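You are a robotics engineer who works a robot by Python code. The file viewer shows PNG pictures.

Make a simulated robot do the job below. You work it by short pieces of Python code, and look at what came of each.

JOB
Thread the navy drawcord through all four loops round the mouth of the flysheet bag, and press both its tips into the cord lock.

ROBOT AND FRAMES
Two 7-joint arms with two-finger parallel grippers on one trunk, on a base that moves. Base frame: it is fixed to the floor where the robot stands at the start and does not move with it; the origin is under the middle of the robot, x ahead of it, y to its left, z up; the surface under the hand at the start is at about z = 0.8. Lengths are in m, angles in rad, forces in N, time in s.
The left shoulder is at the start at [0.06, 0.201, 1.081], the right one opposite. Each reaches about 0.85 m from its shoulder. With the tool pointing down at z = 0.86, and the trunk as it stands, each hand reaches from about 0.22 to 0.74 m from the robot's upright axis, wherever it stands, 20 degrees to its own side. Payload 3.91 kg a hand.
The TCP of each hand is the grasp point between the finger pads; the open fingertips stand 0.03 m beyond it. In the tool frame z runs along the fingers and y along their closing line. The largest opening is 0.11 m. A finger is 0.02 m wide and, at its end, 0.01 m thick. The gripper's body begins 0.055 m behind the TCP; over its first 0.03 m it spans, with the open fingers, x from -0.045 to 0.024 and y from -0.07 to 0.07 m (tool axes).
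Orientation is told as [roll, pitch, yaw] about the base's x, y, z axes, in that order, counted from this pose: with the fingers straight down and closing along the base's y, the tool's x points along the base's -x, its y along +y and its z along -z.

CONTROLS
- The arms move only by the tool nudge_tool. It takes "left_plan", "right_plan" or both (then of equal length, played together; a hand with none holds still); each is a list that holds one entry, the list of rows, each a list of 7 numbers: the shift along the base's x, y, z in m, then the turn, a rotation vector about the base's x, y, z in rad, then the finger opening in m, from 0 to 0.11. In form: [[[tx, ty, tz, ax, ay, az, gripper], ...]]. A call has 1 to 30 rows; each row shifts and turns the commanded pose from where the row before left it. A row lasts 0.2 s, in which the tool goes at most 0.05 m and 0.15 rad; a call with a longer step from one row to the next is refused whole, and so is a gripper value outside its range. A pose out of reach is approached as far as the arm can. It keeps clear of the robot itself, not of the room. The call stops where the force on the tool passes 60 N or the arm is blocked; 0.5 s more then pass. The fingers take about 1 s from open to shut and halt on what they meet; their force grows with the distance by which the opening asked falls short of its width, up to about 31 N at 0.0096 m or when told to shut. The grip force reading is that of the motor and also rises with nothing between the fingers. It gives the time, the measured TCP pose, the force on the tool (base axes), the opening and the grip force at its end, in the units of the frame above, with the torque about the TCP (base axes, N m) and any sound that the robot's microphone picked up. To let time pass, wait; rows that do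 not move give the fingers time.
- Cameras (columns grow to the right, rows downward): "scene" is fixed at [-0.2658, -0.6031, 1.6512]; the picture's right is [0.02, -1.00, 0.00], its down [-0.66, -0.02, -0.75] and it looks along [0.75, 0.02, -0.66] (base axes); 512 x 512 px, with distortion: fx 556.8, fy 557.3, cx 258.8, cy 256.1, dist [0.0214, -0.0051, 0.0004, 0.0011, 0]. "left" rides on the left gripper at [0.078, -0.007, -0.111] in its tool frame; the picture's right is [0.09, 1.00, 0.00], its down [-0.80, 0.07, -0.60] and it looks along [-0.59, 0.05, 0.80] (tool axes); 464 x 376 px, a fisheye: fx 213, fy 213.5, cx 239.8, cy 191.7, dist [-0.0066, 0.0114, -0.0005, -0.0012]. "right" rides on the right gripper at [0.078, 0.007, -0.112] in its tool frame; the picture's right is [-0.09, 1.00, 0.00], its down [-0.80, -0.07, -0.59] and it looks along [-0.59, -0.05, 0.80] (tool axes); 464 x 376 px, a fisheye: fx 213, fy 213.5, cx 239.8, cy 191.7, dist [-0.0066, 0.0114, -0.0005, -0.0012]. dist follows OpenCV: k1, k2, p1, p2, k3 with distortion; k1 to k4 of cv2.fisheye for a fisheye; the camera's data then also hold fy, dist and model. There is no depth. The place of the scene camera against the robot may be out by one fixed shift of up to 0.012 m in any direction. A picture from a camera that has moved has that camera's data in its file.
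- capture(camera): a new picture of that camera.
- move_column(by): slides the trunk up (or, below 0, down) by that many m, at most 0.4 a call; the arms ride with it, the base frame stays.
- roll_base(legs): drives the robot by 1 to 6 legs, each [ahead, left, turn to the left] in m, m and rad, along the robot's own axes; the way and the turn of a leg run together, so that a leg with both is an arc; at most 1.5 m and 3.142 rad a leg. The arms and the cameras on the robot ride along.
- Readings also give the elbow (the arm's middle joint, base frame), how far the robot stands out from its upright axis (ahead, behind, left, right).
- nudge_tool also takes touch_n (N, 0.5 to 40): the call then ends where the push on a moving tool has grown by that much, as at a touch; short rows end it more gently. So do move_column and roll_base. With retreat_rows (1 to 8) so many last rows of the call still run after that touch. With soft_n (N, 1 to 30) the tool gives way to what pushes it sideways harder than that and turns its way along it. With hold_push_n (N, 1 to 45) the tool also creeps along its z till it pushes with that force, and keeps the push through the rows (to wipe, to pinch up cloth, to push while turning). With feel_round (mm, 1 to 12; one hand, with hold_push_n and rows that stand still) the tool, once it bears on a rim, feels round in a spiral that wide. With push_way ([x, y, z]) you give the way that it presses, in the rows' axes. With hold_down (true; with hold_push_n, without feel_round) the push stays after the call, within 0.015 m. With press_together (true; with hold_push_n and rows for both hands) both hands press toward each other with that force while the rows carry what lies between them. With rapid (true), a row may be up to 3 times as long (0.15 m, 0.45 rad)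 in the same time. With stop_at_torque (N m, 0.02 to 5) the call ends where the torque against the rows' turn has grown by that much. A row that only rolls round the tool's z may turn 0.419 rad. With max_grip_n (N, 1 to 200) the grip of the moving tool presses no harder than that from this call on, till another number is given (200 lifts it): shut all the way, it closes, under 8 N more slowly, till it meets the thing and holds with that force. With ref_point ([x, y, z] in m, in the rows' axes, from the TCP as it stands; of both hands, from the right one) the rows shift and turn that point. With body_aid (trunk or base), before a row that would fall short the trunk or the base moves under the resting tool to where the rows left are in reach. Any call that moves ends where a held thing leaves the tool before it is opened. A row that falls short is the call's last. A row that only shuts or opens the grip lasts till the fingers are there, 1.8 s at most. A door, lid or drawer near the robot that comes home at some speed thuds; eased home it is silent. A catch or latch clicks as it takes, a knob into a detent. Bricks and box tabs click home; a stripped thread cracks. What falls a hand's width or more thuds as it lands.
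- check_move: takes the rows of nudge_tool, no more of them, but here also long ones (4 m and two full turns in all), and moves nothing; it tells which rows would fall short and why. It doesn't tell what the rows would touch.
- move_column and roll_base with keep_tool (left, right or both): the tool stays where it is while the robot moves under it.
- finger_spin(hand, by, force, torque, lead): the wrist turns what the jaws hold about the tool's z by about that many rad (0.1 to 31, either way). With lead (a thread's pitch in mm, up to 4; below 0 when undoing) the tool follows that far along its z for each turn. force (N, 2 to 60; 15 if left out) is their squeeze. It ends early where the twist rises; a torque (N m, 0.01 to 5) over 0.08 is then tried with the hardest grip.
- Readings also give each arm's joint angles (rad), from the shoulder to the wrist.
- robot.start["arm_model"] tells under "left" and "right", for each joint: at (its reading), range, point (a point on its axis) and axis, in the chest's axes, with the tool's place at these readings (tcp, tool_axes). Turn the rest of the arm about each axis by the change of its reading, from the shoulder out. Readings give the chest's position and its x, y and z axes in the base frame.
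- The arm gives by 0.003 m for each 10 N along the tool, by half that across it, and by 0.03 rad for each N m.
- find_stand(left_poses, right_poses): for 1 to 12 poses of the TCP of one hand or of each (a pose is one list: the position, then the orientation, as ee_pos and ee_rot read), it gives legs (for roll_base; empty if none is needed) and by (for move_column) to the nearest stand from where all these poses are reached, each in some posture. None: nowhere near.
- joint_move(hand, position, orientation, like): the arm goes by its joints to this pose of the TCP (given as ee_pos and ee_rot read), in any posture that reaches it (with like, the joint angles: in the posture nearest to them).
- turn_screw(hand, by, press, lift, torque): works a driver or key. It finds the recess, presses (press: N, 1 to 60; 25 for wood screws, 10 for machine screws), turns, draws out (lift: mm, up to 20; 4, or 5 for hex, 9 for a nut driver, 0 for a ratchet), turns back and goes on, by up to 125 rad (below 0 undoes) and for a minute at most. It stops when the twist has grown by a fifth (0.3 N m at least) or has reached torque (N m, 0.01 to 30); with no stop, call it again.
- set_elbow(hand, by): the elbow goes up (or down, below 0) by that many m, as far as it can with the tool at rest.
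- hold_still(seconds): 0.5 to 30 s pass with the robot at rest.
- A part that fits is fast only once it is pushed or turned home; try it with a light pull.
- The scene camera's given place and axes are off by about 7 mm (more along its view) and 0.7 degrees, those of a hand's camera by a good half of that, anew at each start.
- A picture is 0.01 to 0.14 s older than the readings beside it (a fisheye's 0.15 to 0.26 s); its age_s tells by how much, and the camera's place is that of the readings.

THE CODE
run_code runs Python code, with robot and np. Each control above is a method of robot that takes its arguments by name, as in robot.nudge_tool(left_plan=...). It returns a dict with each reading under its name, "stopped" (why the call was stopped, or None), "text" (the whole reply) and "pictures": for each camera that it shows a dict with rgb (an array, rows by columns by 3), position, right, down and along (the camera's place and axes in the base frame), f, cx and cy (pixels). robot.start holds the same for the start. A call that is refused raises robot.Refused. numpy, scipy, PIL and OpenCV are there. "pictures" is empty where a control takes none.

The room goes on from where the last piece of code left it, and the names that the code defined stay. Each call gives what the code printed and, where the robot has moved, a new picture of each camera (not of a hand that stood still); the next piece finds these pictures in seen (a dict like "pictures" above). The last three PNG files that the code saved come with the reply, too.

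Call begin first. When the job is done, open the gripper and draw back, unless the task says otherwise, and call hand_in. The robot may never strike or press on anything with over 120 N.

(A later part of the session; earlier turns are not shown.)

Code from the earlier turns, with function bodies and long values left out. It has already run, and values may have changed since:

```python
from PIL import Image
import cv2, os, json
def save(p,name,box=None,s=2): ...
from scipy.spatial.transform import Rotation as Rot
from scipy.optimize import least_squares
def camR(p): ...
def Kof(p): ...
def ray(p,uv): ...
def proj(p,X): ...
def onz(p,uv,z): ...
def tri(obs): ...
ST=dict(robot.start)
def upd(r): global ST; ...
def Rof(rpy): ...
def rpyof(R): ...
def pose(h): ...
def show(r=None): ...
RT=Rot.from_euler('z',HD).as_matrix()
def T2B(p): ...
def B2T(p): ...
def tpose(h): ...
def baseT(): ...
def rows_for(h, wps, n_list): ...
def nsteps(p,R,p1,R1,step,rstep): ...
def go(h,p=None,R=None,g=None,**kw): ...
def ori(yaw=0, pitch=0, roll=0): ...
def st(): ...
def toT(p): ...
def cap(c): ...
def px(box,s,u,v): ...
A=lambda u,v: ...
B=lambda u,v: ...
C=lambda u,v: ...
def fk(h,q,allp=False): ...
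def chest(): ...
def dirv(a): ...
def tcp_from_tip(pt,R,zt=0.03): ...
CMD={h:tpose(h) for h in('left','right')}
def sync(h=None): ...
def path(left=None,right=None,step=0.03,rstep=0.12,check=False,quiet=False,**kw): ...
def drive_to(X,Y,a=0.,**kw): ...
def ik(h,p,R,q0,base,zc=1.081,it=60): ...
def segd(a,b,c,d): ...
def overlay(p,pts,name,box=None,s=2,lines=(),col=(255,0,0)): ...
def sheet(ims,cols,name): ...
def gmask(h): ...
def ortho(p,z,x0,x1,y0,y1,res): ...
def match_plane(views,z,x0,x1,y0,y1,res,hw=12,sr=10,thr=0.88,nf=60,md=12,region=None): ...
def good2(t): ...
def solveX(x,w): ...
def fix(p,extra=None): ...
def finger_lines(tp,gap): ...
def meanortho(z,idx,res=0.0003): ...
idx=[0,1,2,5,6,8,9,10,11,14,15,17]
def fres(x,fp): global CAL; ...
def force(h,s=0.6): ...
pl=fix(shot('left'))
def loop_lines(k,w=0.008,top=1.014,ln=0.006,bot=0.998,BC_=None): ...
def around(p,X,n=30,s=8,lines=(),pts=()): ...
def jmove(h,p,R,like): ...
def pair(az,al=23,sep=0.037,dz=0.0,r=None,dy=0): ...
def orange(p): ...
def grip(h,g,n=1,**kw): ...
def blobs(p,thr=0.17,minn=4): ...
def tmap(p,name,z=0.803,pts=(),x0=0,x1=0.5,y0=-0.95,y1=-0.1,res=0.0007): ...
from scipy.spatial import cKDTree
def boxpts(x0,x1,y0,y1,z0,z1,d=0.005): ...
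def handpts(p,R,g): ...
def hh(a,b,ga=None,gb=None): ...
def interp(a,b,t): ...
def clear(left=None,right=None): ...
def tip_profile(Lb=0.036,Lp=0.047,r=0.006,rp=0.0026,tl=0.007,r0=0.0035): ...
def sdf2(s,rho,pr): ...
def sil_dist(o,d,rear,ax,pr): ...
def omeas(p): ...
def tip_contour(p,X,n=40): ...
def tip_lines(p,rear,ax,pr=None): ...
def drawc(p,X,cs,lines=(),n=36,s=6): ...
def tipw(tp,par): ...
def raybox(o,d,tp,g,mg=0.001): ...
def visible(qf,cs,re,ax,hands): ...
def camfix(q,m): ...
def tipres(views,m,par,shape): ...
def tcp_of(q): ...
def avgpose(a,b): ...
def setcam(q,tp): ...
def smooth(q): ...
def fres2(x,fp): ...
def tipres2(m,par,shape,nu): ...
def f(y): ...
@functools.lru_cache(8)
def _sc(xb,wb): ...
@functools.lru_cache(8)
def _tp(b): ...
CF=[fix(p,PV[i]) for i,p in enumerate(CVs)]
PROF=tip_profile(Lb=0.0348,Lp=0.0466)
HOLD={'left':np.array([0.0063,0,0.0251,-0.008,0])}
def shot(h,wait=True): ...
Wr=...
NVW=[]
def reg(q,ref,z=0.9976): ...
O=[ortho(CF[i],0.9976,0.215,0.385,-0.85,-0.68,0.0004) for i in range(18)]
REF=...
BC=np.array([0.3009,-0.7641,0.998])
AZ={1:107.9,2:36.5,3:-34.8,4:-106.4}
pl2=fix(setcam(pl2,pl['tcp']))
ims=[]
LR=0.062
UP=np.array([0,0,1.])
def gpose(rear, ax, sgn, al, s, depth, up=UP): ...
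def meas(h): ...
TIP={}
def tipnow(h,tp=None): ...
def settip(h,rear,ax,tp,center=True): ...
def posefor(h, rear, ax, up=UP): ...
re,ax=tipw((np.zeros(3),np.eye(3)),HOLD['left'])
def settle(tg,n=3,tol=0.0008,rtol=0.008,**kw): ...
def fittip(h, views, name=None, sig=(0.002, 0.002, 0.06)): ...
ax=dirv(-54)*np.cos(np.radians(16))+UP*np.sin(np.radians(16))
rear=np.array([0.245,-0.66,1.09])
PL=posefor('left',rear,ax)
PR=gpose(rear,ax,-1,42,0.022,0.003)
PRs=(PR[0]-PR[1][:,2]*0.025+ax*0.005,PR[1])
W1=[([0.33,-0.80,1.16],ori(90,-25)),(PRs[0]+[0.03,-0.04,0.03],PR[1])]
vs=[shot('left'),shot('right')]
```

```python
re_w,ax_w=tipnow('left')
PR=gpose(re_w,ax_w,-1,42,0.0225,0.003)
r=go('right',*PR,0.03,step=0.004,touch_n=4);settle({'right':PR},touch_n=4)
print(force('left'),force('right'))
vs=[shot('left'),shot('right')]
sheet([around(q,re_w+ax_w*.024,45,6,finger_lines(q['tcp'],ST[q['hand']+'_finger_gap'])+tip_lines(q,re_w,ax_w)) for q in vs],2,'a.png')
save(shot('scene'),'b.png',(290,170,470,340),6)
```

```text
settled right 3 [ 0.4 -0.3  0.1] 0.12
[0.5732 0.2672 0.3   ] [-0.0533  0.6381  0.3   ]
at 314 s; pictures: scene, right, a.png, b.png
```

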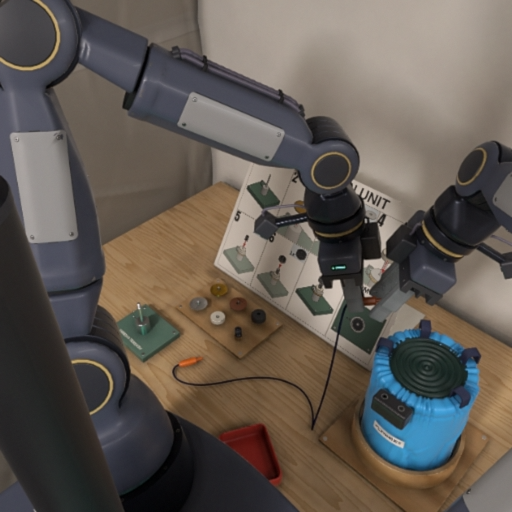

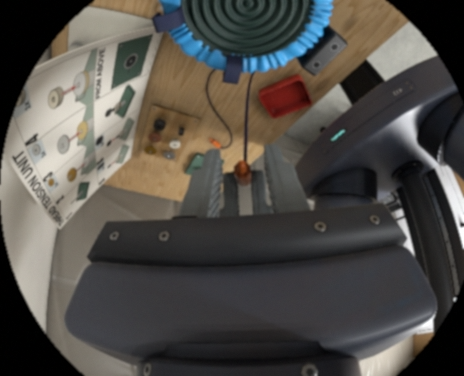

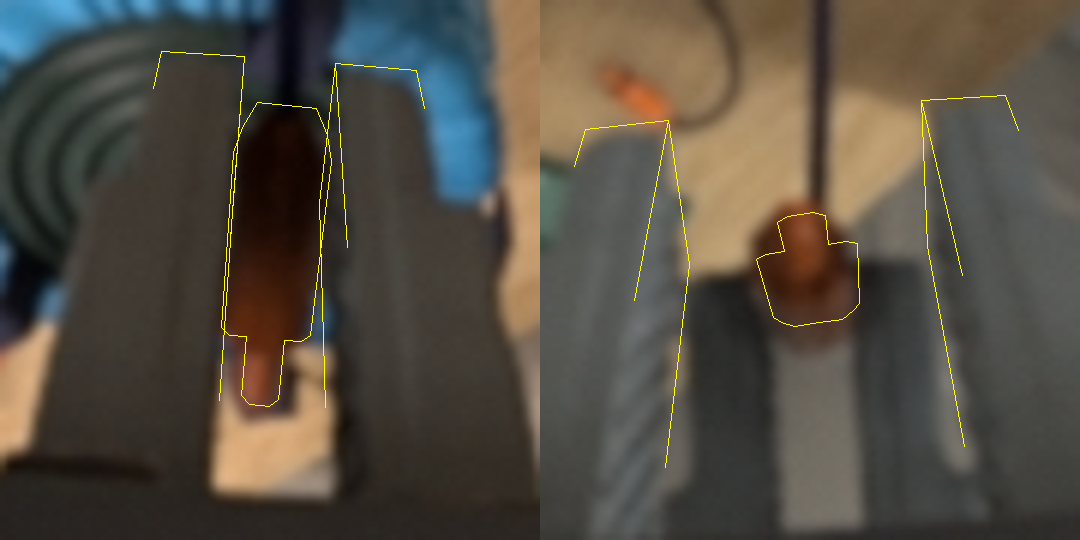

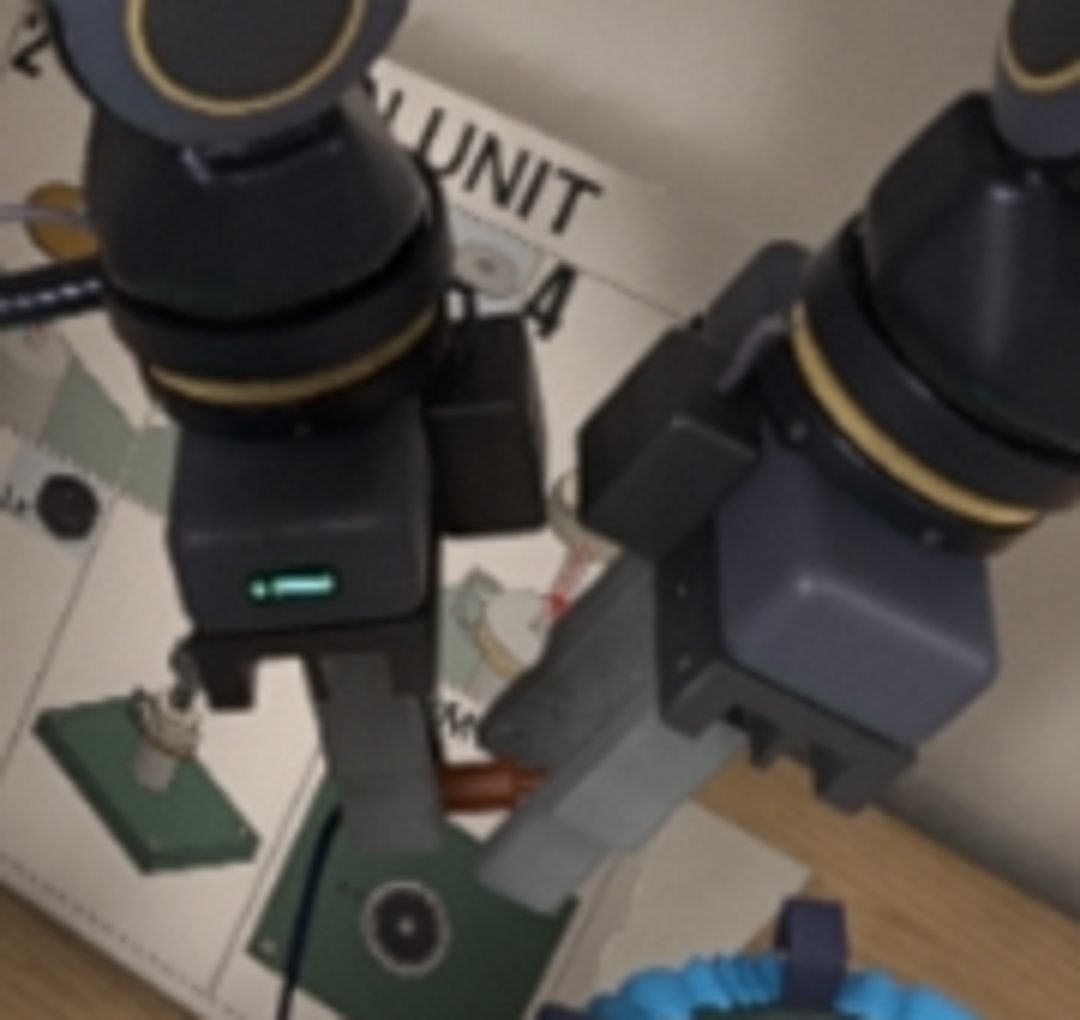

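```python
grip('right',0.0,2);print(force('left'),force('right'))
assert 0.010<ST['right_finger_gap']<0.0125
tpR=meas('right');re_w,ax_w=tipnow('left');settip('right',re_w,ax_w,tpR);print(TIP['right'])
grip('left',0.03,2)
re_w,ax_w=tipnow('right')
PLg=gpose(re_w,ax_w,1,16,0.012,0.003)
print(np.degrees(rpyof(PLg[1])),(PLg[0]-CMD['left'][0])*1000)
go('left',PLg[0]-ax_w*0.012+UP*0.012,PLg[1],0.034,step=0.005,rstep=0.06,touch_n=5)
vs=[shot('left'),shot('right')];r_,a_,tp,nu=fittip('right',vs,'a.png');st()
```

```text
right gap 0.0108 grip 30.6 F [ 1.3798  1.3062 -0.7   ] None
[-1.0167 -0.9625  0.    ] [ 1.8649  0.9392 -0.4   ]
(array([-0.0292,  0.    ,  0.045 ]), array([ 0.7409,  0.    , -0.6716]))
left gap 0.0297 grip 0.0 F [ 0.8172 -1.1542  0.4   ] None
[  0.     -32.0387 -54.2036] [-6.2863  8.0651 -4.1347]
fit d(along,perp) mm [-0.9 -0.9] pitch,yaw deg [1.3 0.7] other cam shift [0.9 0.8 0.1] sd [0.9 0.3 0.8]
left [ 0.2306 -0.6438  1.1216] [ -0.3 -31.9 -54. ] F [0.5, 0.7, -0.1] gap 0.0337 0.0 q [-0.199, 0.087, 0.12, 2.19, 0.002, 0.532, -0.684]
right [ 0.2717 -0.6982  1.1188] [ -0.3 -26.1 126. ] F [-0.1, -0.3, 0.6] gap 0.0108 30.7 q [-0.106, 0.679, 0.525, 1.548, -0.173, 1.197, -1.511]
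base [-0.1486 -0.7229 -0.001 ] t 320.6 trunk [-0.585, 0.005]
at 321 s; pictures: scene, right, left, a.png
```

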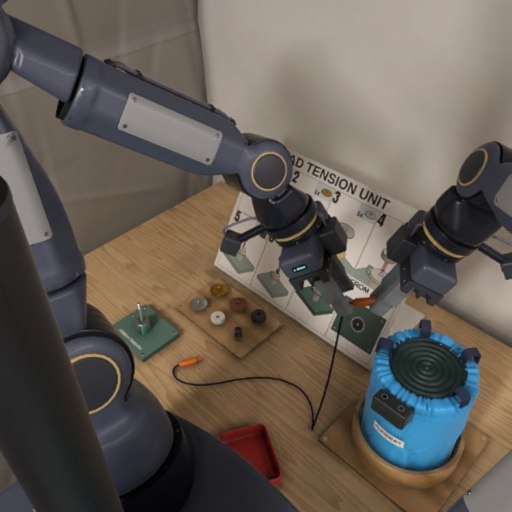

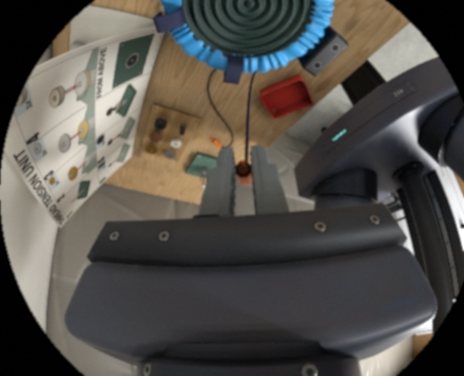

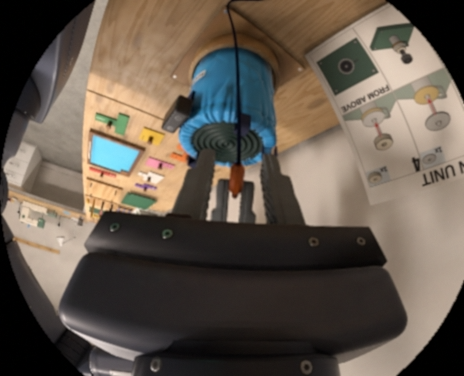

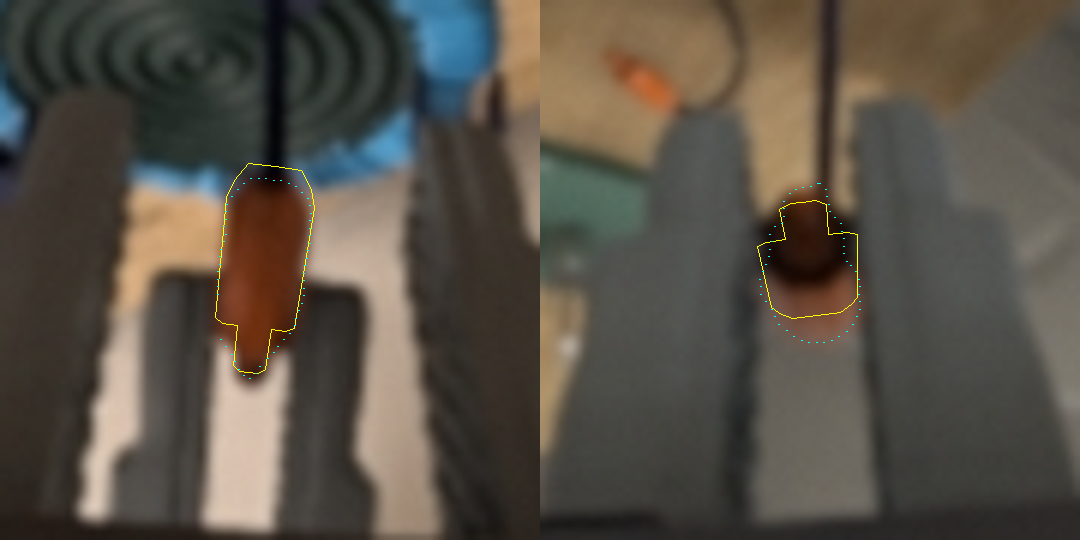

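```python
r_,a_,tp,nu=fittip('right',vs,None,sig=(0.0007,0.001,0.03));settip('right',r_,a_,tp)
def take(h,sgn,al,s,depth,lo,hi,open_=0.03,gap=0.03,release=True):
    o='right' if h=='left' else 'left'
    re_w,ax_w=tipnow(o);P_=gpose(re_w,ax_w,sgn,al,s,depth)
    r=go(h,*P_,gap,step=0.004,rstep=0.05,touch_n=4,quiet=True)
    if r['stopped']: return False
    settle({h:P_},touch_n=4)
    if ST['stopped']: return False
    grip(h,0.0,2);print('  forces',force('left'),np.array(ST['right_wrist_force'])@RT)
    if not lo<ST[h+'_finger_gap']<hi: print('BAD GAP');return False
    re_w,ax_w=tipnow(o);settip(h,re_w,ax_w,meas(h));print('  tip in',h,TIP[h])
    if release: grip(o,open_,2)
    return True
ok=take('left',1,16,0.0122,0.0032,0.0095,0.0125)
if ok:
    re_w,ax_w=tipnow('left')
    go('right',CMD['right'][0]+ax_w*0.04+UP*0.02,None,0.07,step=0.01)
    ax=dirv(-54);PL=posefor('left',np.array([0.245,-0.66,1.09]),ax);go('left',*PL,step=0.01,rstep=0.06)
    tc=np.array([0.245,-0.66,1.09])+ax*0.025;Rr_=ori(85,-42);Wr=[(tc-Rr_@np.array([0.005,0,0.075]),Rr_)]
    print(clear(right=Wr));go('right',*Wr[0],0.07,step=0.015)
    vs=[shot('left'),shot('right')];r_,a_,tp,nu=fittip('left',vs,'a.png',sig=(0.001,0.001,0.04));st()
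```

```text
fit d(along,perp) mm [-0.2 -1. ] pitch,yaw deg [0.9 0.5] other cam shift [0.9 0.8 0.2] sd [0.6 0.2 0.7]
  settled left 2 [ 0.3 -0.3 -0.4] 0.17
left gap 0.0107 grip 30.8 F [-0.5277 -1.1881 -0.6   ] None
  forces [-0.5122 -0.6226 -0.5   ] [1.5018 0.5955 0.    ]
  tip in left (array([0.0016, 0.    , 0.023 ]), array([-0.9613,  0.    ,  0.2754]))
right gap 0.03 grip 0.1 F [-0.367  -0.4851 -0.7   ] None
[np.float64(0.02)]
fit d(along,perp) mm [ 1.3 -0. ] pitch,yaw deg [ 0.3 -0.9] other cam shift [-0.3  0.  -0. ] sd [0.5 0.4 0.7]
left [ 0.242 -0.657  1.114] [ -0.1 -16.  -53.7] F [0.1, -0.6, 0.1] gap 0.0107 30.9 q [-0.375, 0.255, 0.08, 2.005, -0.279, 0.803, -0.325]
right [ 0.2546 -0.7284  1.1492] [  0.  -42.1  84.7] F [-0.6, 0.0, 0.2] gap 0.0698 0.1 q [0.127, 0.347, 0.553, 1.932, 0.23, 0.721, -1.274]
base [-0.1486 -0.7229 -0.001 ] t 331.6 trunk [-0.585, 0.005]
at 332 s; pictures: scene, right, left, a.png
```

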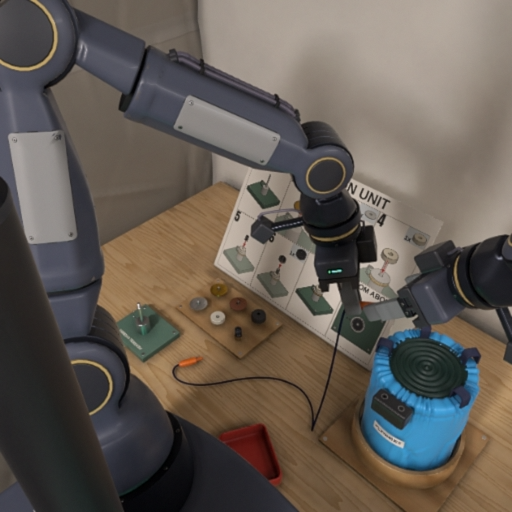

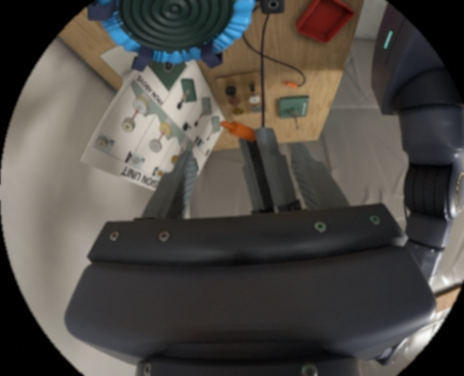

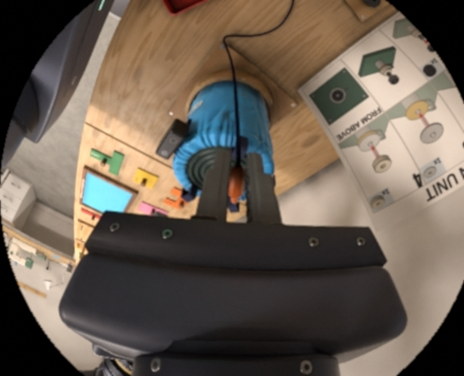

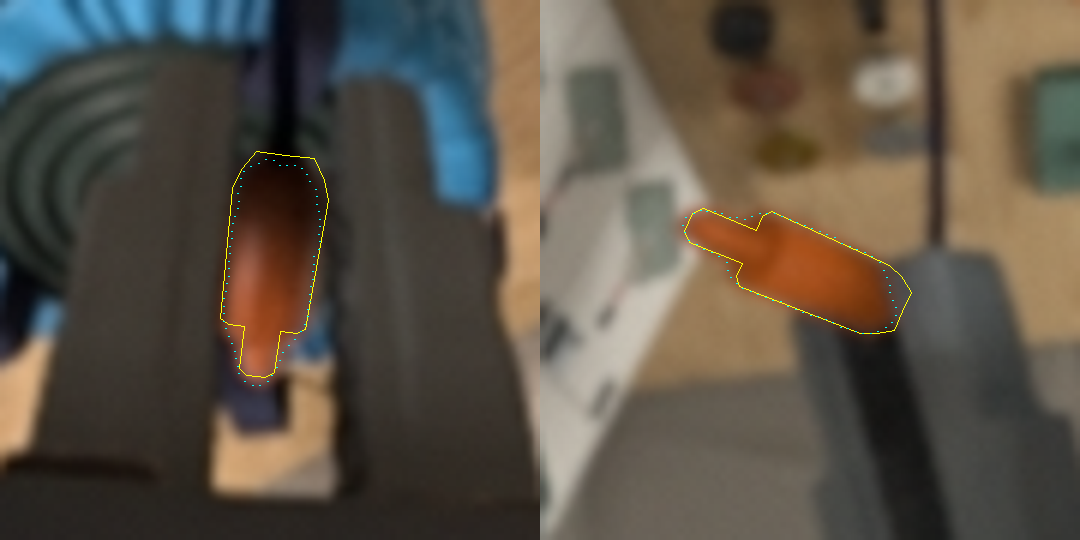

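```python
settip('left',r_,a_,tp)
def gripinfo(h):
    re,a=TIP[h];n=np.cross(a,[0,1,0]);n=n if n[2]<0 else -n
    print(h,'corners (s, height above axis) mm',[(round(((c-re)@a)*1000,1),round(((c-re)@n)*1000,1)) for c in(np.array([-.01,0,.03]),np.array([.01,0,.03]))])
gripinfo('left')
BODY=np.r_[boxpts(-.022,.026,-.072,.072,-.125,-.055),boxpts(-.044,-.022,-.025,.025,-.1,-.058),boxpts(.055,.105,-.03,.03,-.14,-.09),
  [[.04*np.cos(a),.04*np.sin(a),z] for a in np.arange(0,6.28,.15) for z in np.arange(-.25,-.125,.006)]]
POSTER=cKDTree([[0.368+0.152*t,Y,0.8+0.268*t] for t in np.linspace(0,1,50) for Y in np.arange(-0.66,-0.21,0.006)]+[[0.61,Y,z] for Y in np.arange(-1.2,-0.2,.02) for z in np.arange(.8,1.5,.02)])
def pclear(w): return round(POSTER.query(handpts(w[0],w[1],0.04))[0].min(),3)
def looppt(k,along=0,lat=0,z=1.0068):
    p=BC+(LR+lat)*dirv(AZ[k])+along*dirv(AZ[k]-90);p[2]=z;return p
def duo(rear,ax,out=0.03,up=0.015,al=18):
    a=posefor('left',rear,ax);b=gpose(rear,ax,-1,al,0.037,0.003);return a,(b[0]+ax*out+UP*up,b[1])
r0=np.array([0.245,-0.66,1.09]);r1=looppt(1,-0.057,0.003,1.04)
W=[duo(r0,dirv(-54),0.05,0.02)]+[duo(r0+(r1-r0)*t,dirv(-54+(AZ[1]-90+54)*t),0.04,0.015) for t in(.25,.5,.75,1)]
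WL=[w_[0] for w_ in W];WR=[(*w_[1],0.034) for w_ in W]
print(clear(WL,WR),[pclear(w_) for w_ in WR]);path(left=WL,right=WR,check=True)
```

```text
left corners (s, height above axis) mm [(np.float64(11.8), np.float64(-3.5)), (np.float64(-7.4), np.float64(-8.9))]
[np.float64(0.031), np.float64(0.053), np.float64(0.052), np.float64(0.052), np.float64(0.052)] [np.float64(0.186), np.float64(0.159), np.float64(0.129), np.float64(0.101), np.float64(0.097)]
every row is in reach
at 332 s; pictures: scene
```

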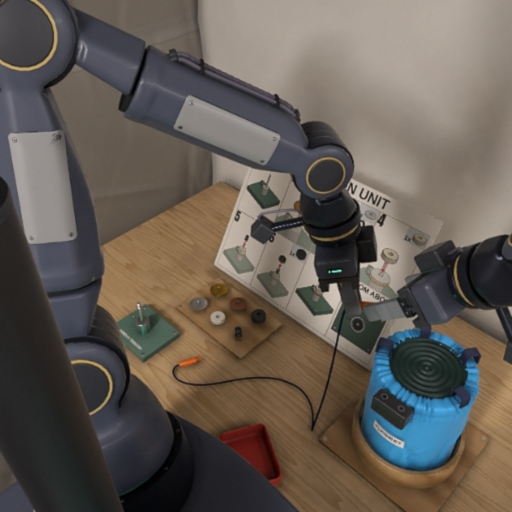

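```python
path(left=WL,right=WR,step=0.012,rstep=0.08);st()
vs=[shot('left'),shot('right')]
def look(k,name='a.png',hold=None,n=55,s=6):
    vs=[shot('left'),shot('right',False)];ims=[]
    for q in vs:
        ln=loop_lines(k,0.008,1.014,0.00625)
        if hold: ln=ln+tip_lines(q,*tipnow(hold,[v['tcp'] for v in vs if v['hand']==hold][0]))
        ims.append(around(q,looppt(k),n,s,ln))
    sheet(ims,2,name);return vs
look(1,hold='left')
```

```text
left [ 0.2221 -0.7221  1.0635] [  0.2 -15.9  17.7] F [-0.2, -0.3, 0.0] gap 0.0107 30.8 q [-0.96, 0.539, -0.237, 1.991, -0.539, 0.799, 1.429]
right [ 0.3165 -0.6929  1.0781] [  -0.1  -18.2 -162.1] F [0.0, 0.1, 0.4] gap 0.0337 0.1 q [-0.244, 1.026, 0.607, 1.164, -0.618, 1.648, -2.524]
base [-0.1486 -0.7229 -0.001 ] t 337.3 trunk [-0.585, 0.005]
at 339 s; pictures: scene, right, left, a.png
```

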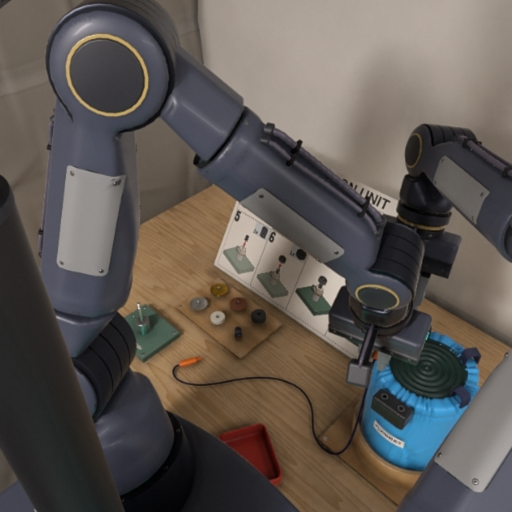

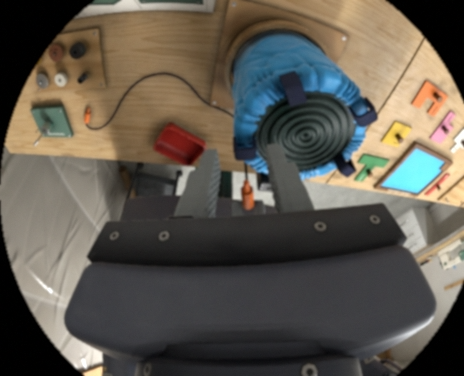

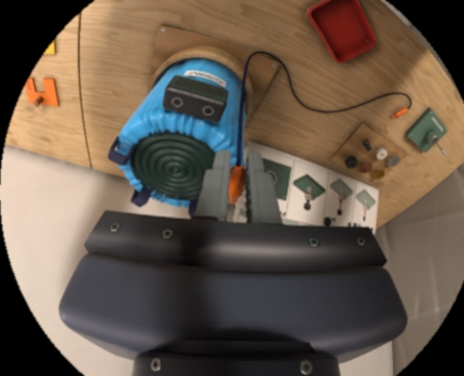

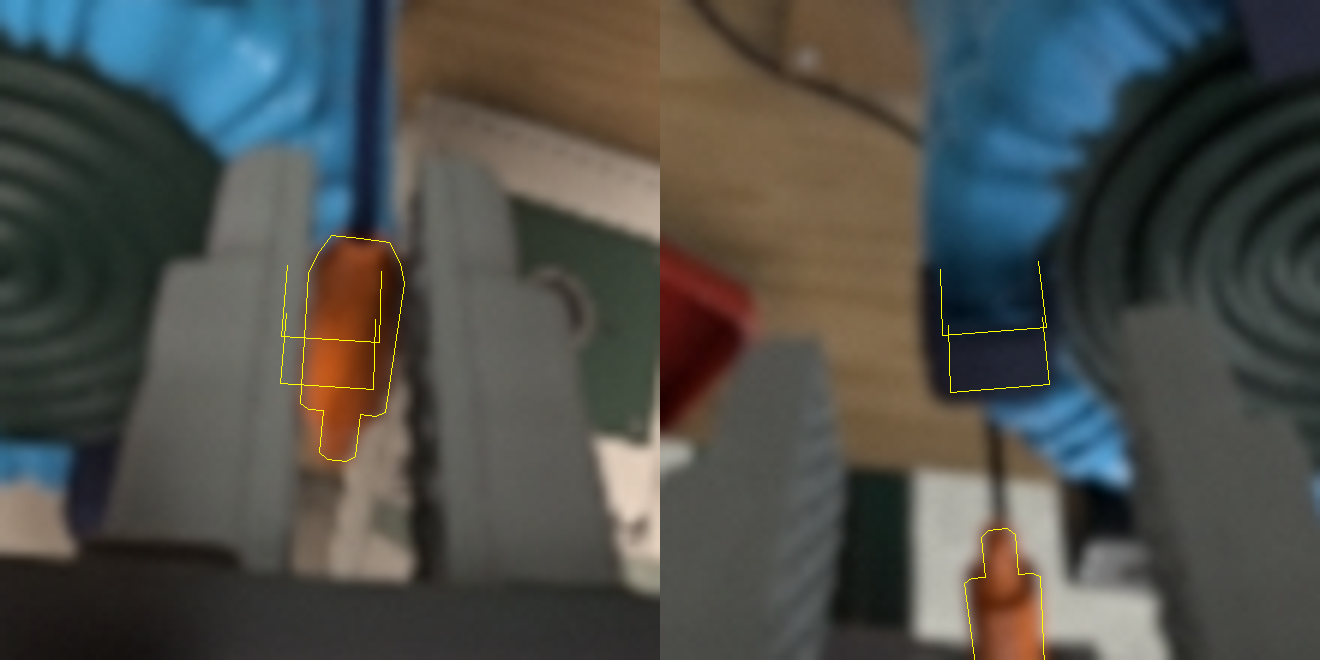

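```python
ZA=1.0072
def feed1(k,lat0=0.003):
    ax=dirv(AZ[k]-90)
    Pr=gpose(looppt(k,-0.022,0,ZA),ax,-1,18,0.037,0.003)
    go('right',Pr[0]+ax*0.022+UP*0.015,Pr[1],0.034,step=0.01,touch_n=5)
    P_=posefor('left',looppt(k,-0.0575,lat0,1.02),ax);go('left',*P_,step=0.008,touch_n=4);settle({'left':P_},n=1)
    P_=posefor('left',looppt(k,-0.0575,lat0,1.009),ax);r=go('left',*P_,step=0.003,touch_n=3)
    if r['stopped']: return False
    P_=posefor('left',looppt(k,-0.044,0,ZA+0.0003),ax);r=go('left',*P_,step=0.002,touch_n=3)
    if r['stopped']: return False
    settle({'left':P_},touch_n=3,tol=0.0007);print(force('left'));return True
print(feed1(1));vs=look(1,hold='left',n=45,s=8)
```

```text
settled left 1 [-1.5 -0.5  0.1] 0.65
  settled left 3 [-1.2 -0.3 -0.2] 0.07
[-1.0854 -0.8898 -0.9   ]
True
at 349 s; pictures: scene, right, left, a.png
```

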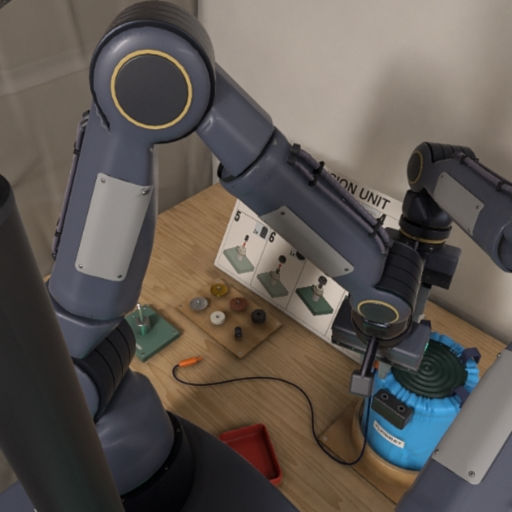

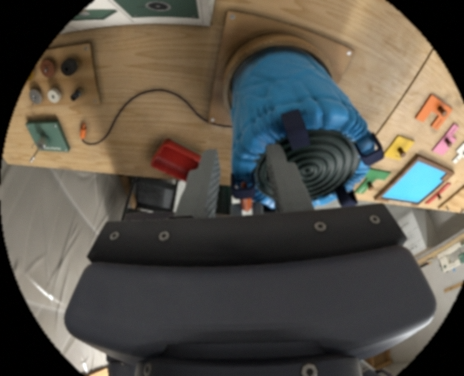

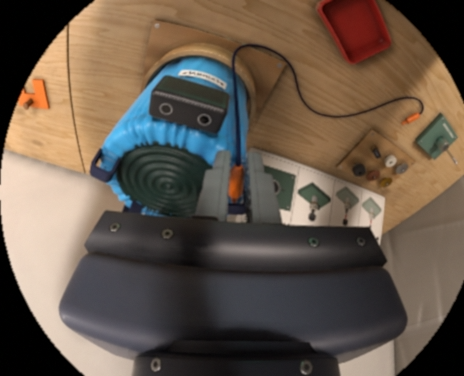

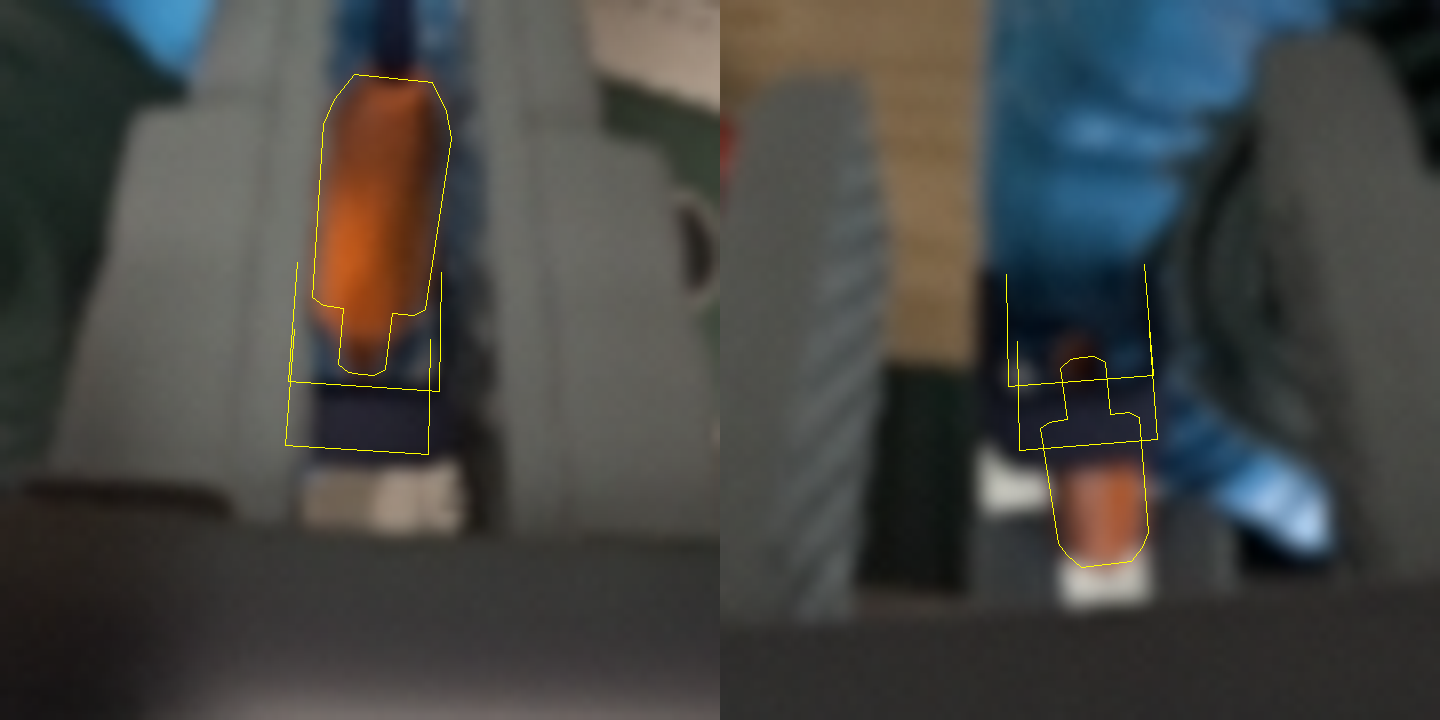

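```python
def feed2(k,al_=-0.0215,lat=0.0004):
    ax=dirv(AZ[k]-90);re,a=tipnow('left');d=(looppt(k,al_)-re)@ax
    r=go('left',CMD['left'][0]+ax*d+dirv(AZ[k])*lat,step=0.002,touch_n=3)
    re,a=tipnow('left');e=re-looppt(k,0,0,0)
    print('rear along,lat,z',round(e@ax,4),round(e@dirv(AZ[k]),4),round(e[2],4),'pitch',np.degrees(np.arcsin(a[2])).round(1),'F',force('left'));return not r['stopped']
print(feed2(1));vs=look(1,hold='left',n=45,s=8)
```

```text
rear along,lat,z -0.0218 0.0021 1.0078 pitch -0.1 F [-0.1375  0.1452 -0.2   ]
True
at 353 s; pictures: scene, left, a.png
```

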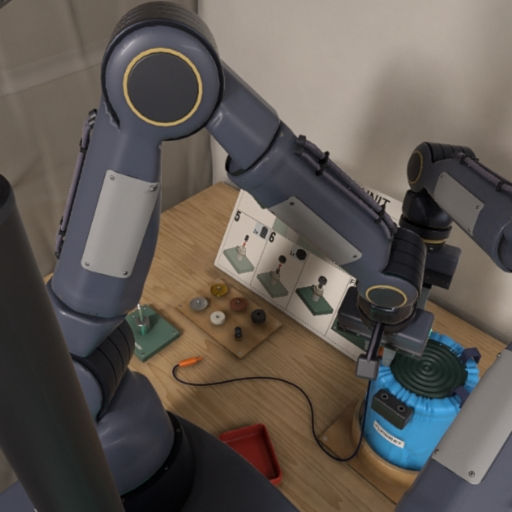

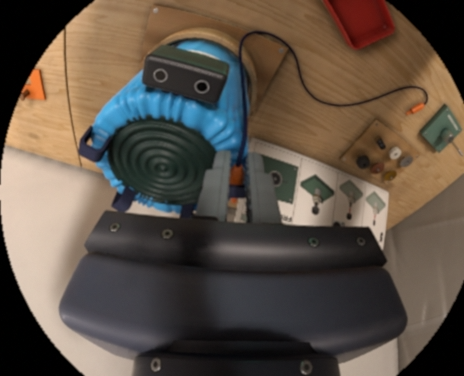

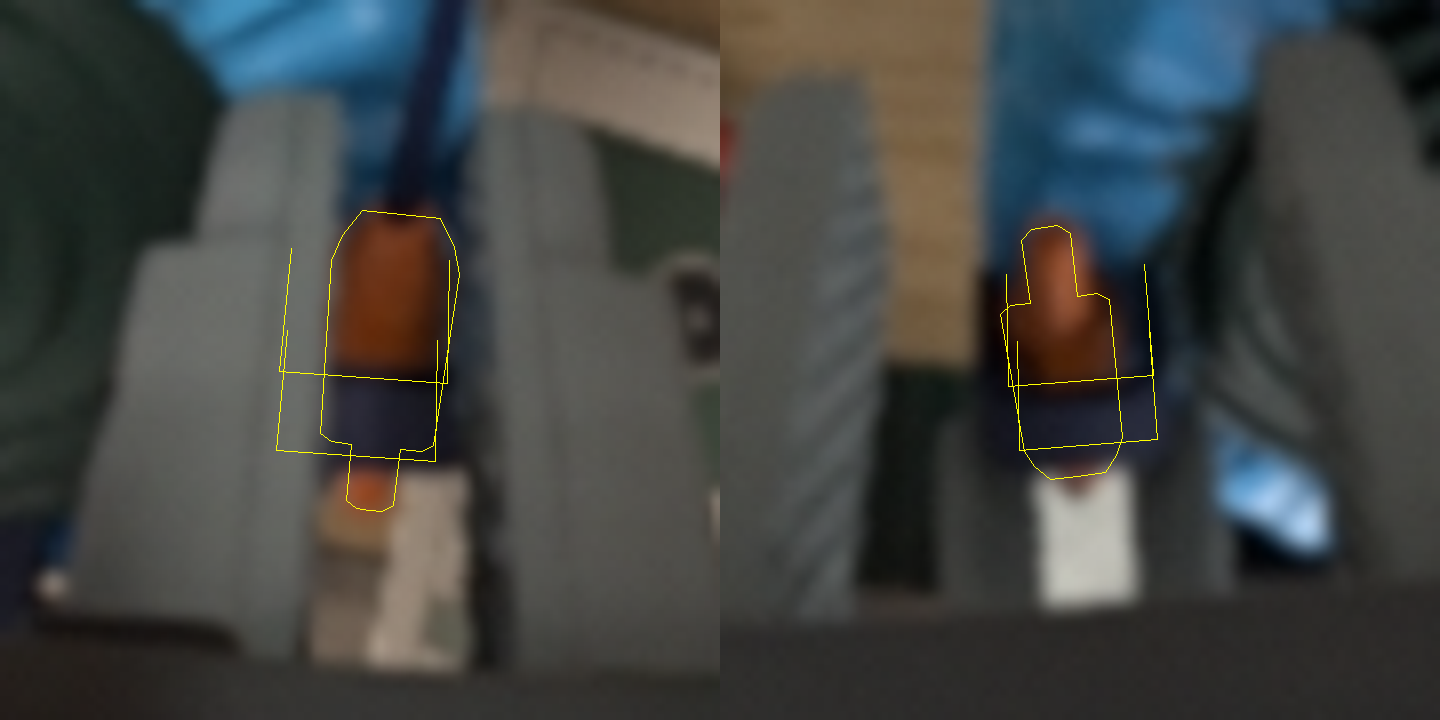

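```python
go('left',CMD['left'][0]-dirv(AZ[1])*0.0012,quiet=True)
def recv(k,al=17,s=0.0365,depth=0.003):
    re,a=tipnow('left');P_=gpose(re,a,-1,al,s,depth)
    print('hand gap',hh(meas('left'),P_,0.012,0.02).round(4),'lowest',handpts(*P_,0.02)[:,2].min().round(4))
    r=go('right',P_[0]+a*0.007+UP*0.002,P_[1],0.022,step=0.005,touch_n=4,quiet=True)
    if r['stopped']: return False
    settle({'right':(P_[0]+a*0.007+UP*0.002,P_[1])},n=1)
    return take('right',-1,al,s,depth,0.002,0.0065,gap=0.022,release=False)
ok=recv(1);print(ok);st()
vs=look(1,hold='left',n=45,s=8)
```

```text
hand gap 0.0089 lowest 0.9993
  settled right 1 [-0.4  0.3  0.5] 0.21
  settled right 3 [-0.2  0.4  0.8] 0.34
right gap 0.0043 grip 30.9 F [ 0.5693  0.1259 -0.1   ] None
  forces [-0.4812  0.5083  0.4   ] [-0.3709 -0.6265  0.1   ]
  tip in right (array([-0.0467,  0.    ,  0.038 ]), array([ 0.9567,  0.    , -0.291 ]))
True
left [ 0.257  -0.7134  1.031 ] [  0.1 -15.6  17.9] F [0.0, 0.7, 0.4] gap 0.0107 31.2 q [-0.867, 0.637, -0.26, 1.951, -0.56, 0.698, 1.377]
right [ 0.3142 -0.694   1.0306] [   0.2  -17.  -162.4] F [-0.7, -0.2, 0.1] gap 0.0043 30.6 q [-0.216, 1.063, 0.579, 1.251, -0.658, 1.52, -2.501]
base [-0.1486 -0.7229 -0.001 ] t 359.5 trunk [-0.585, 0.005]
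at 360 s; pictures: scene, right, a.png
```

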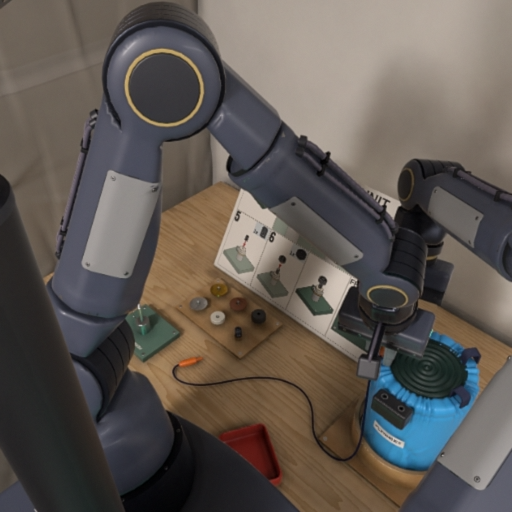

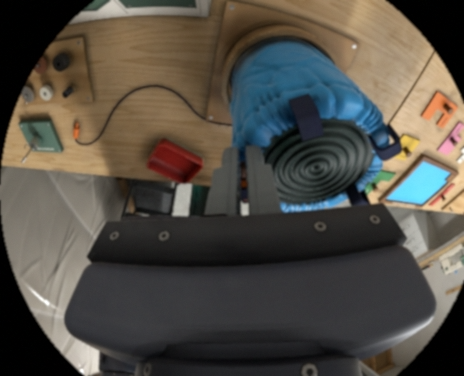

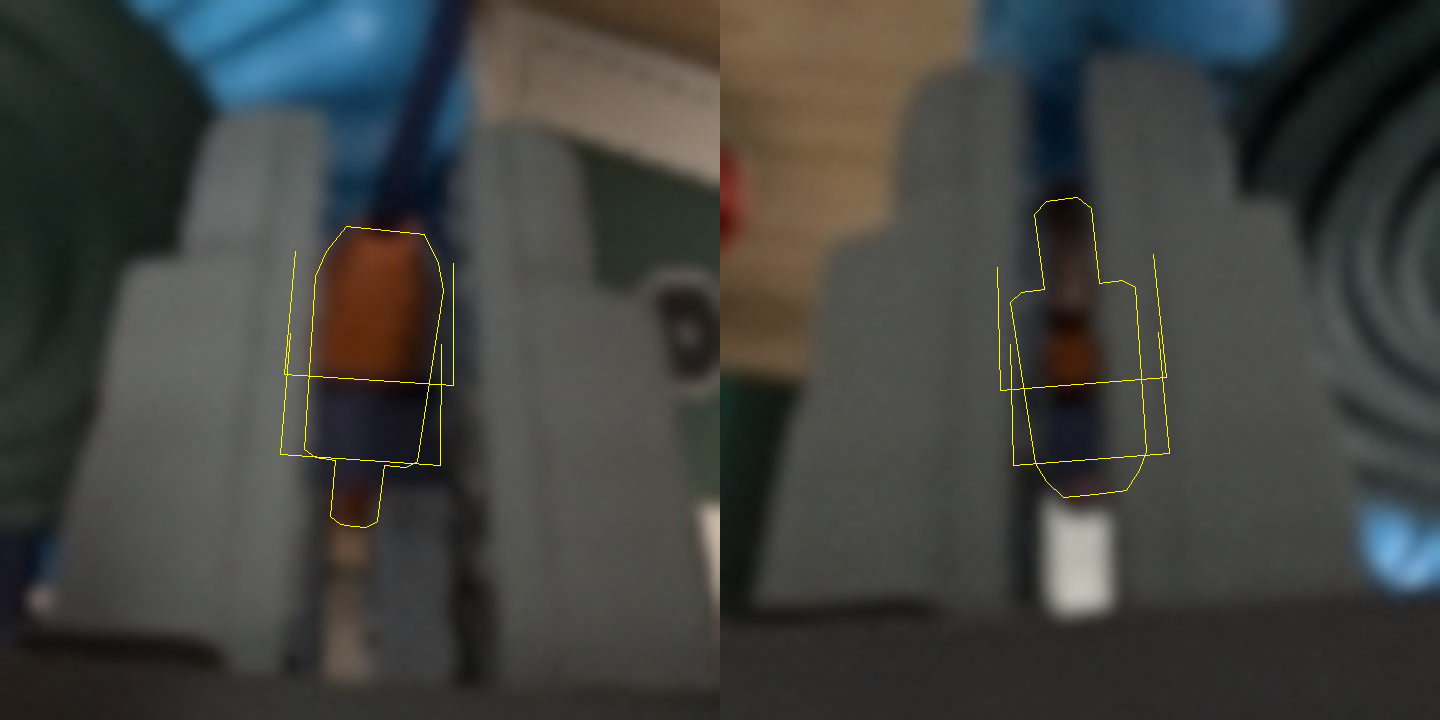

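```python
def posefor_r(rear,ax):
    return posefor('right',rear,ax)
def pull1(k):
    ax=dirv(AZ[k]-90)
    grip('left',0.026,2)
    r=go('left',CMD['left'][0]+UP*0.03-ax*0.012,step=0.008,touch_n=5)
    if r['stopped']: return False
    re,a=tipnow('right');e=re-looppt(k,0,0,0);print('rear',round(e@ax,4),round(e@dirv(AZ[k]),4),round(e[2],4))
    r=go('right',CMD['right'][0]+ax*(0.016-e@ax)-dirv(AZ[k])*(e@dirv(AZ[k]))*0.5,step=0.003,touch_n=4)
    print('F',force('right'),'gap',ST['right_finger_gap']);return not r['stopped']
print(pclear((CMD['right'][0]+dirv(18)*0.04,CMD['right'][1])))
print(pull1(1));vs=look(1,hold='right',n=45,s=8)
```

```text
0.043
left gap 0.0255 grip 0.0 F [-0.5045 -0.3399  0.    ] None
rear -0.0206 0.0004 1.0085
F [-0.2101  0.0765  0.6   ] gap 0.0043
True
at 367 s; pictures: scene, right, left, a.png
```

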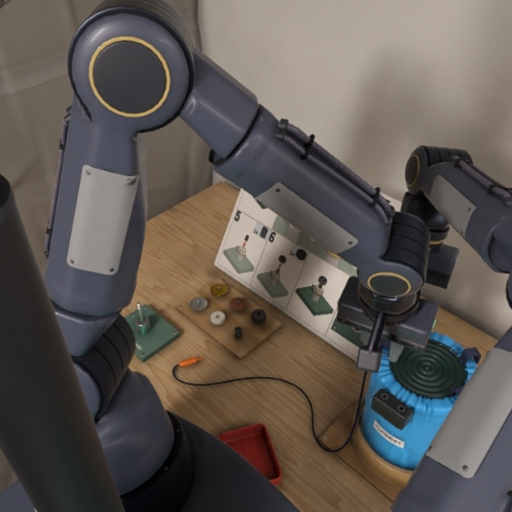

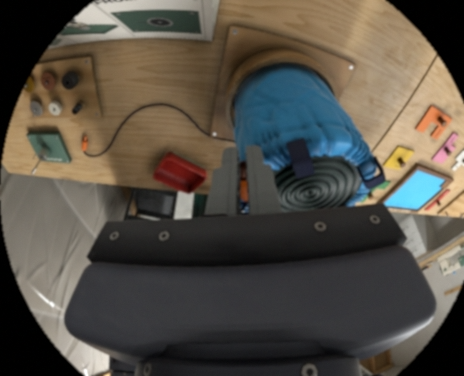

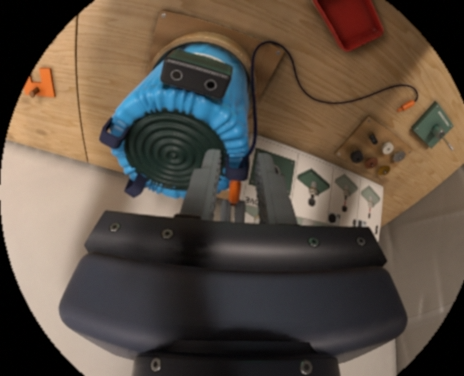

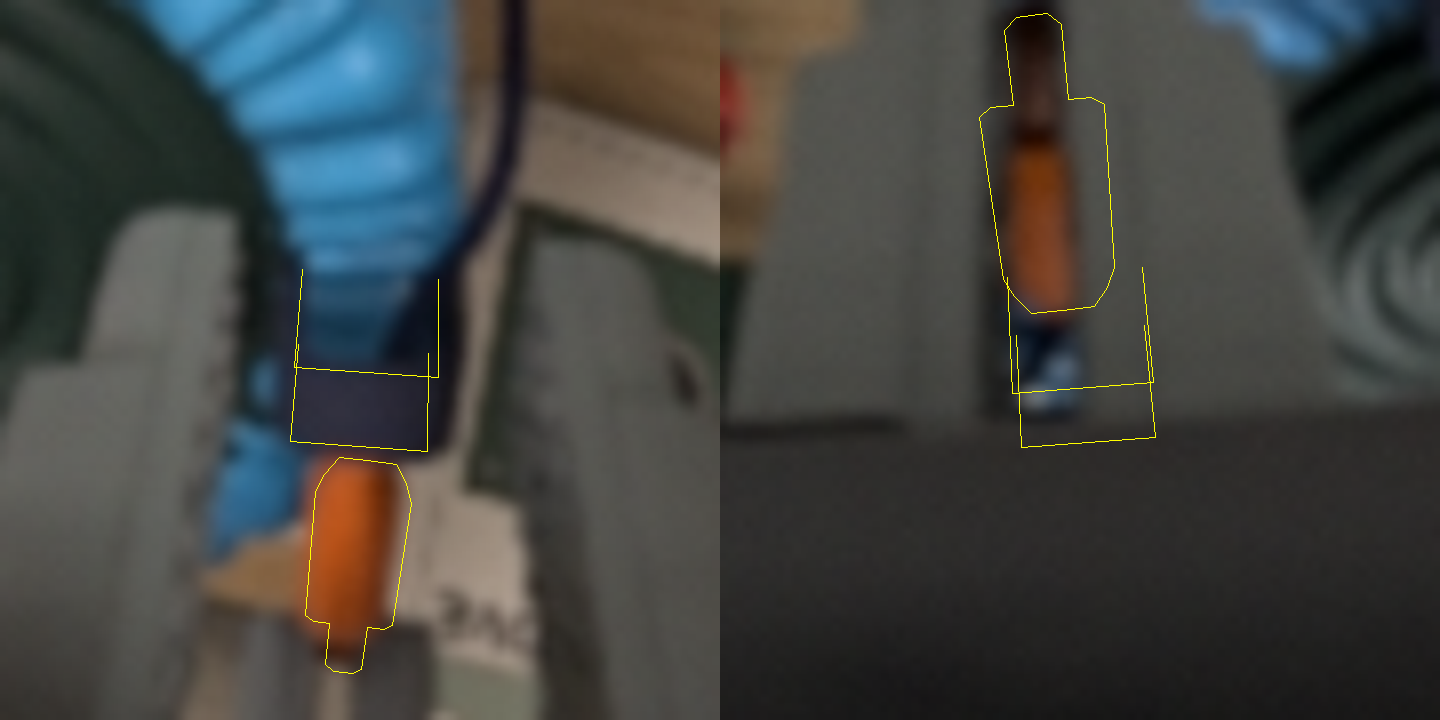

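```python
def pull2(k,turn=35,al_=0.036,lat=-0.003,z=1.032):
    t=AZ[k]-90;re0,a0=tipnow('right');re1=looppt(k,al_,lat,z);WL=[];WR=[]
    for f_,fz in((0.5,0.35),(1,1)):
        re=re0+(re1-re0)*f_;re[2]=re0[2]+(z-re0[2])*fz;ax=dirv(t-turn*fz)
        WR.append(posefor('right',re,ax));g=gpose(re,ax,1,16,0.0115,0.003)
        p=g[0]-ax*(0.012+0.012*(1-f_))+UP*0.018;p[2]=max(p[2],1.062);WL.append((p,g[1],0.03))
    print('clear',clear(WL,WR),'poster',[pclear(w_) for w_ in WR+WL])
    r=path(left=WL,right=WR,step=0.004,rstep=0.05,touch_n=5,quiet=True)
    print('F',force('right'),'gap',ST['right_finger_gap']);return not r['stopped']
print(pull2(1))
vs=[shot('left'),shot('right',False)];r_,a_,tp,nu=fittip('right',vs[:1],'a.png',sig=(0.0008,0.001,0.05));st()
```

```text
clear [np.float64(0.034), np.float64(0.027)] poster [np.float64(0.044), np.float64(0.078), np.float64(0.179), np.float64(0.159)]
F [-0.7068  0.0194  0.1   ] gap 0.0043
True
fit d(along,perp) mm [ 0.5 -0.5] pitch,yaw deg [ 5.1 -0.2] other cam shift [ 0.2  1.8 -0.2] sd [0.7 0.8 1.5]
left [ 0.2993 -0.6942  1.074 ] [ -0.3 -16.2 -16.8] F [-0.4, -0.5, -0.1] gap 0.0296 0.1 q [-0.557, 0.501, -0.047, 1.878, -0.522, 0.717, 0.565]
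right [ 0.3698 -0.7141  1.0546] [  0.  -17.4 162.8] F [0.1, -0.7, 0.2] gap 0.0043 31.2 q [-0.161, 1.044, 0.513, 1.079, -0.506, 1.513, -2.129]
base [-0.1486 -0.7229 -0.001 ] t 372.3 trunk [-0.585, 0.005]
at 372 s; pictures: scene, right, left, a.png
```

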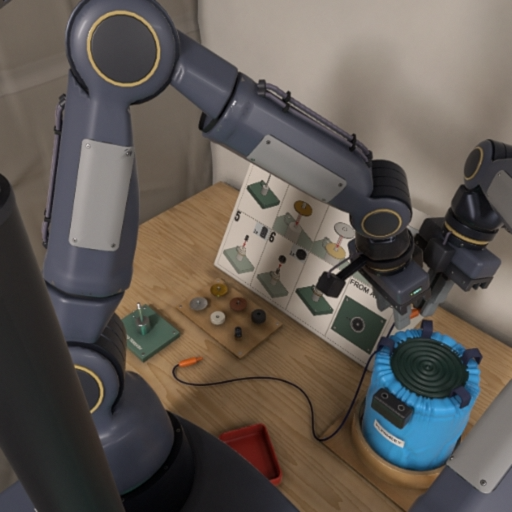

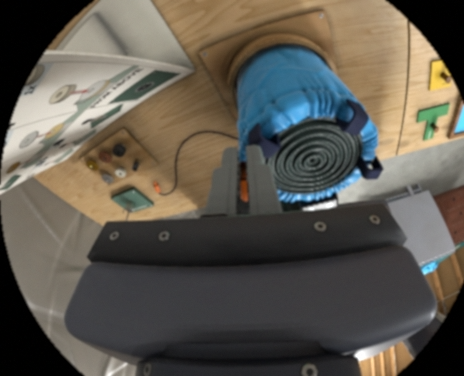

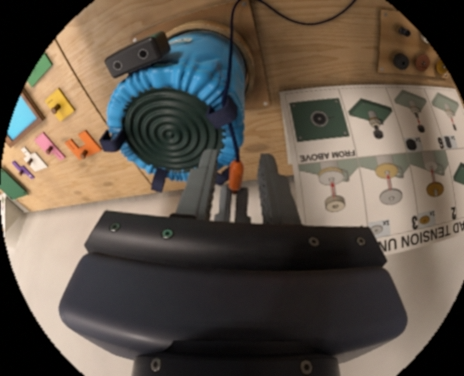

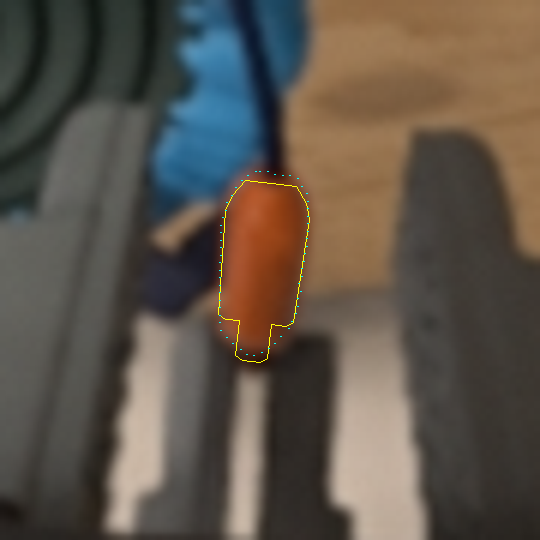

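```python
def tip_lines(p,rear,ax,pr=None):
    pr=PROF if pr is None else pr;n=np.cross(ax,[0.3,0.2,1]);n/=np.linalg.norm(n);b=np.cross(ax,n);out=[]
    for part in(pr[1:6],pr[6:9]):
        P=np.array([rear+ax*s+r*(n*np.cos(t)+b*np.sin(t)) for s,r in part for t in np.arange(0,6.28,.2)])
        hl=cv2.convexHull(proj(p,P).astype(np.float32),returnPoints=False)[:,0];out.append(P[np.r_[hl,hl[0]]])
    return out
re,a=tipnow('right',vs[1]['tcp']);print(np.degrees(np.arcsin(a[2])),np.degrees(np.arcsin(a_[2])),(r_-re)*1000)
sheet([around(q,re+a*.022,30,9,tip_lines(q,re,a)) for q in vs]+[around(q,re+a*.022,30,9) for q in vs],2,'a.png')
```

```text
-0.5669412508292552 -5.640087198285729 [ 0.5431 -0.2271  2.2427]
at 372 s; pictures: a.png
```

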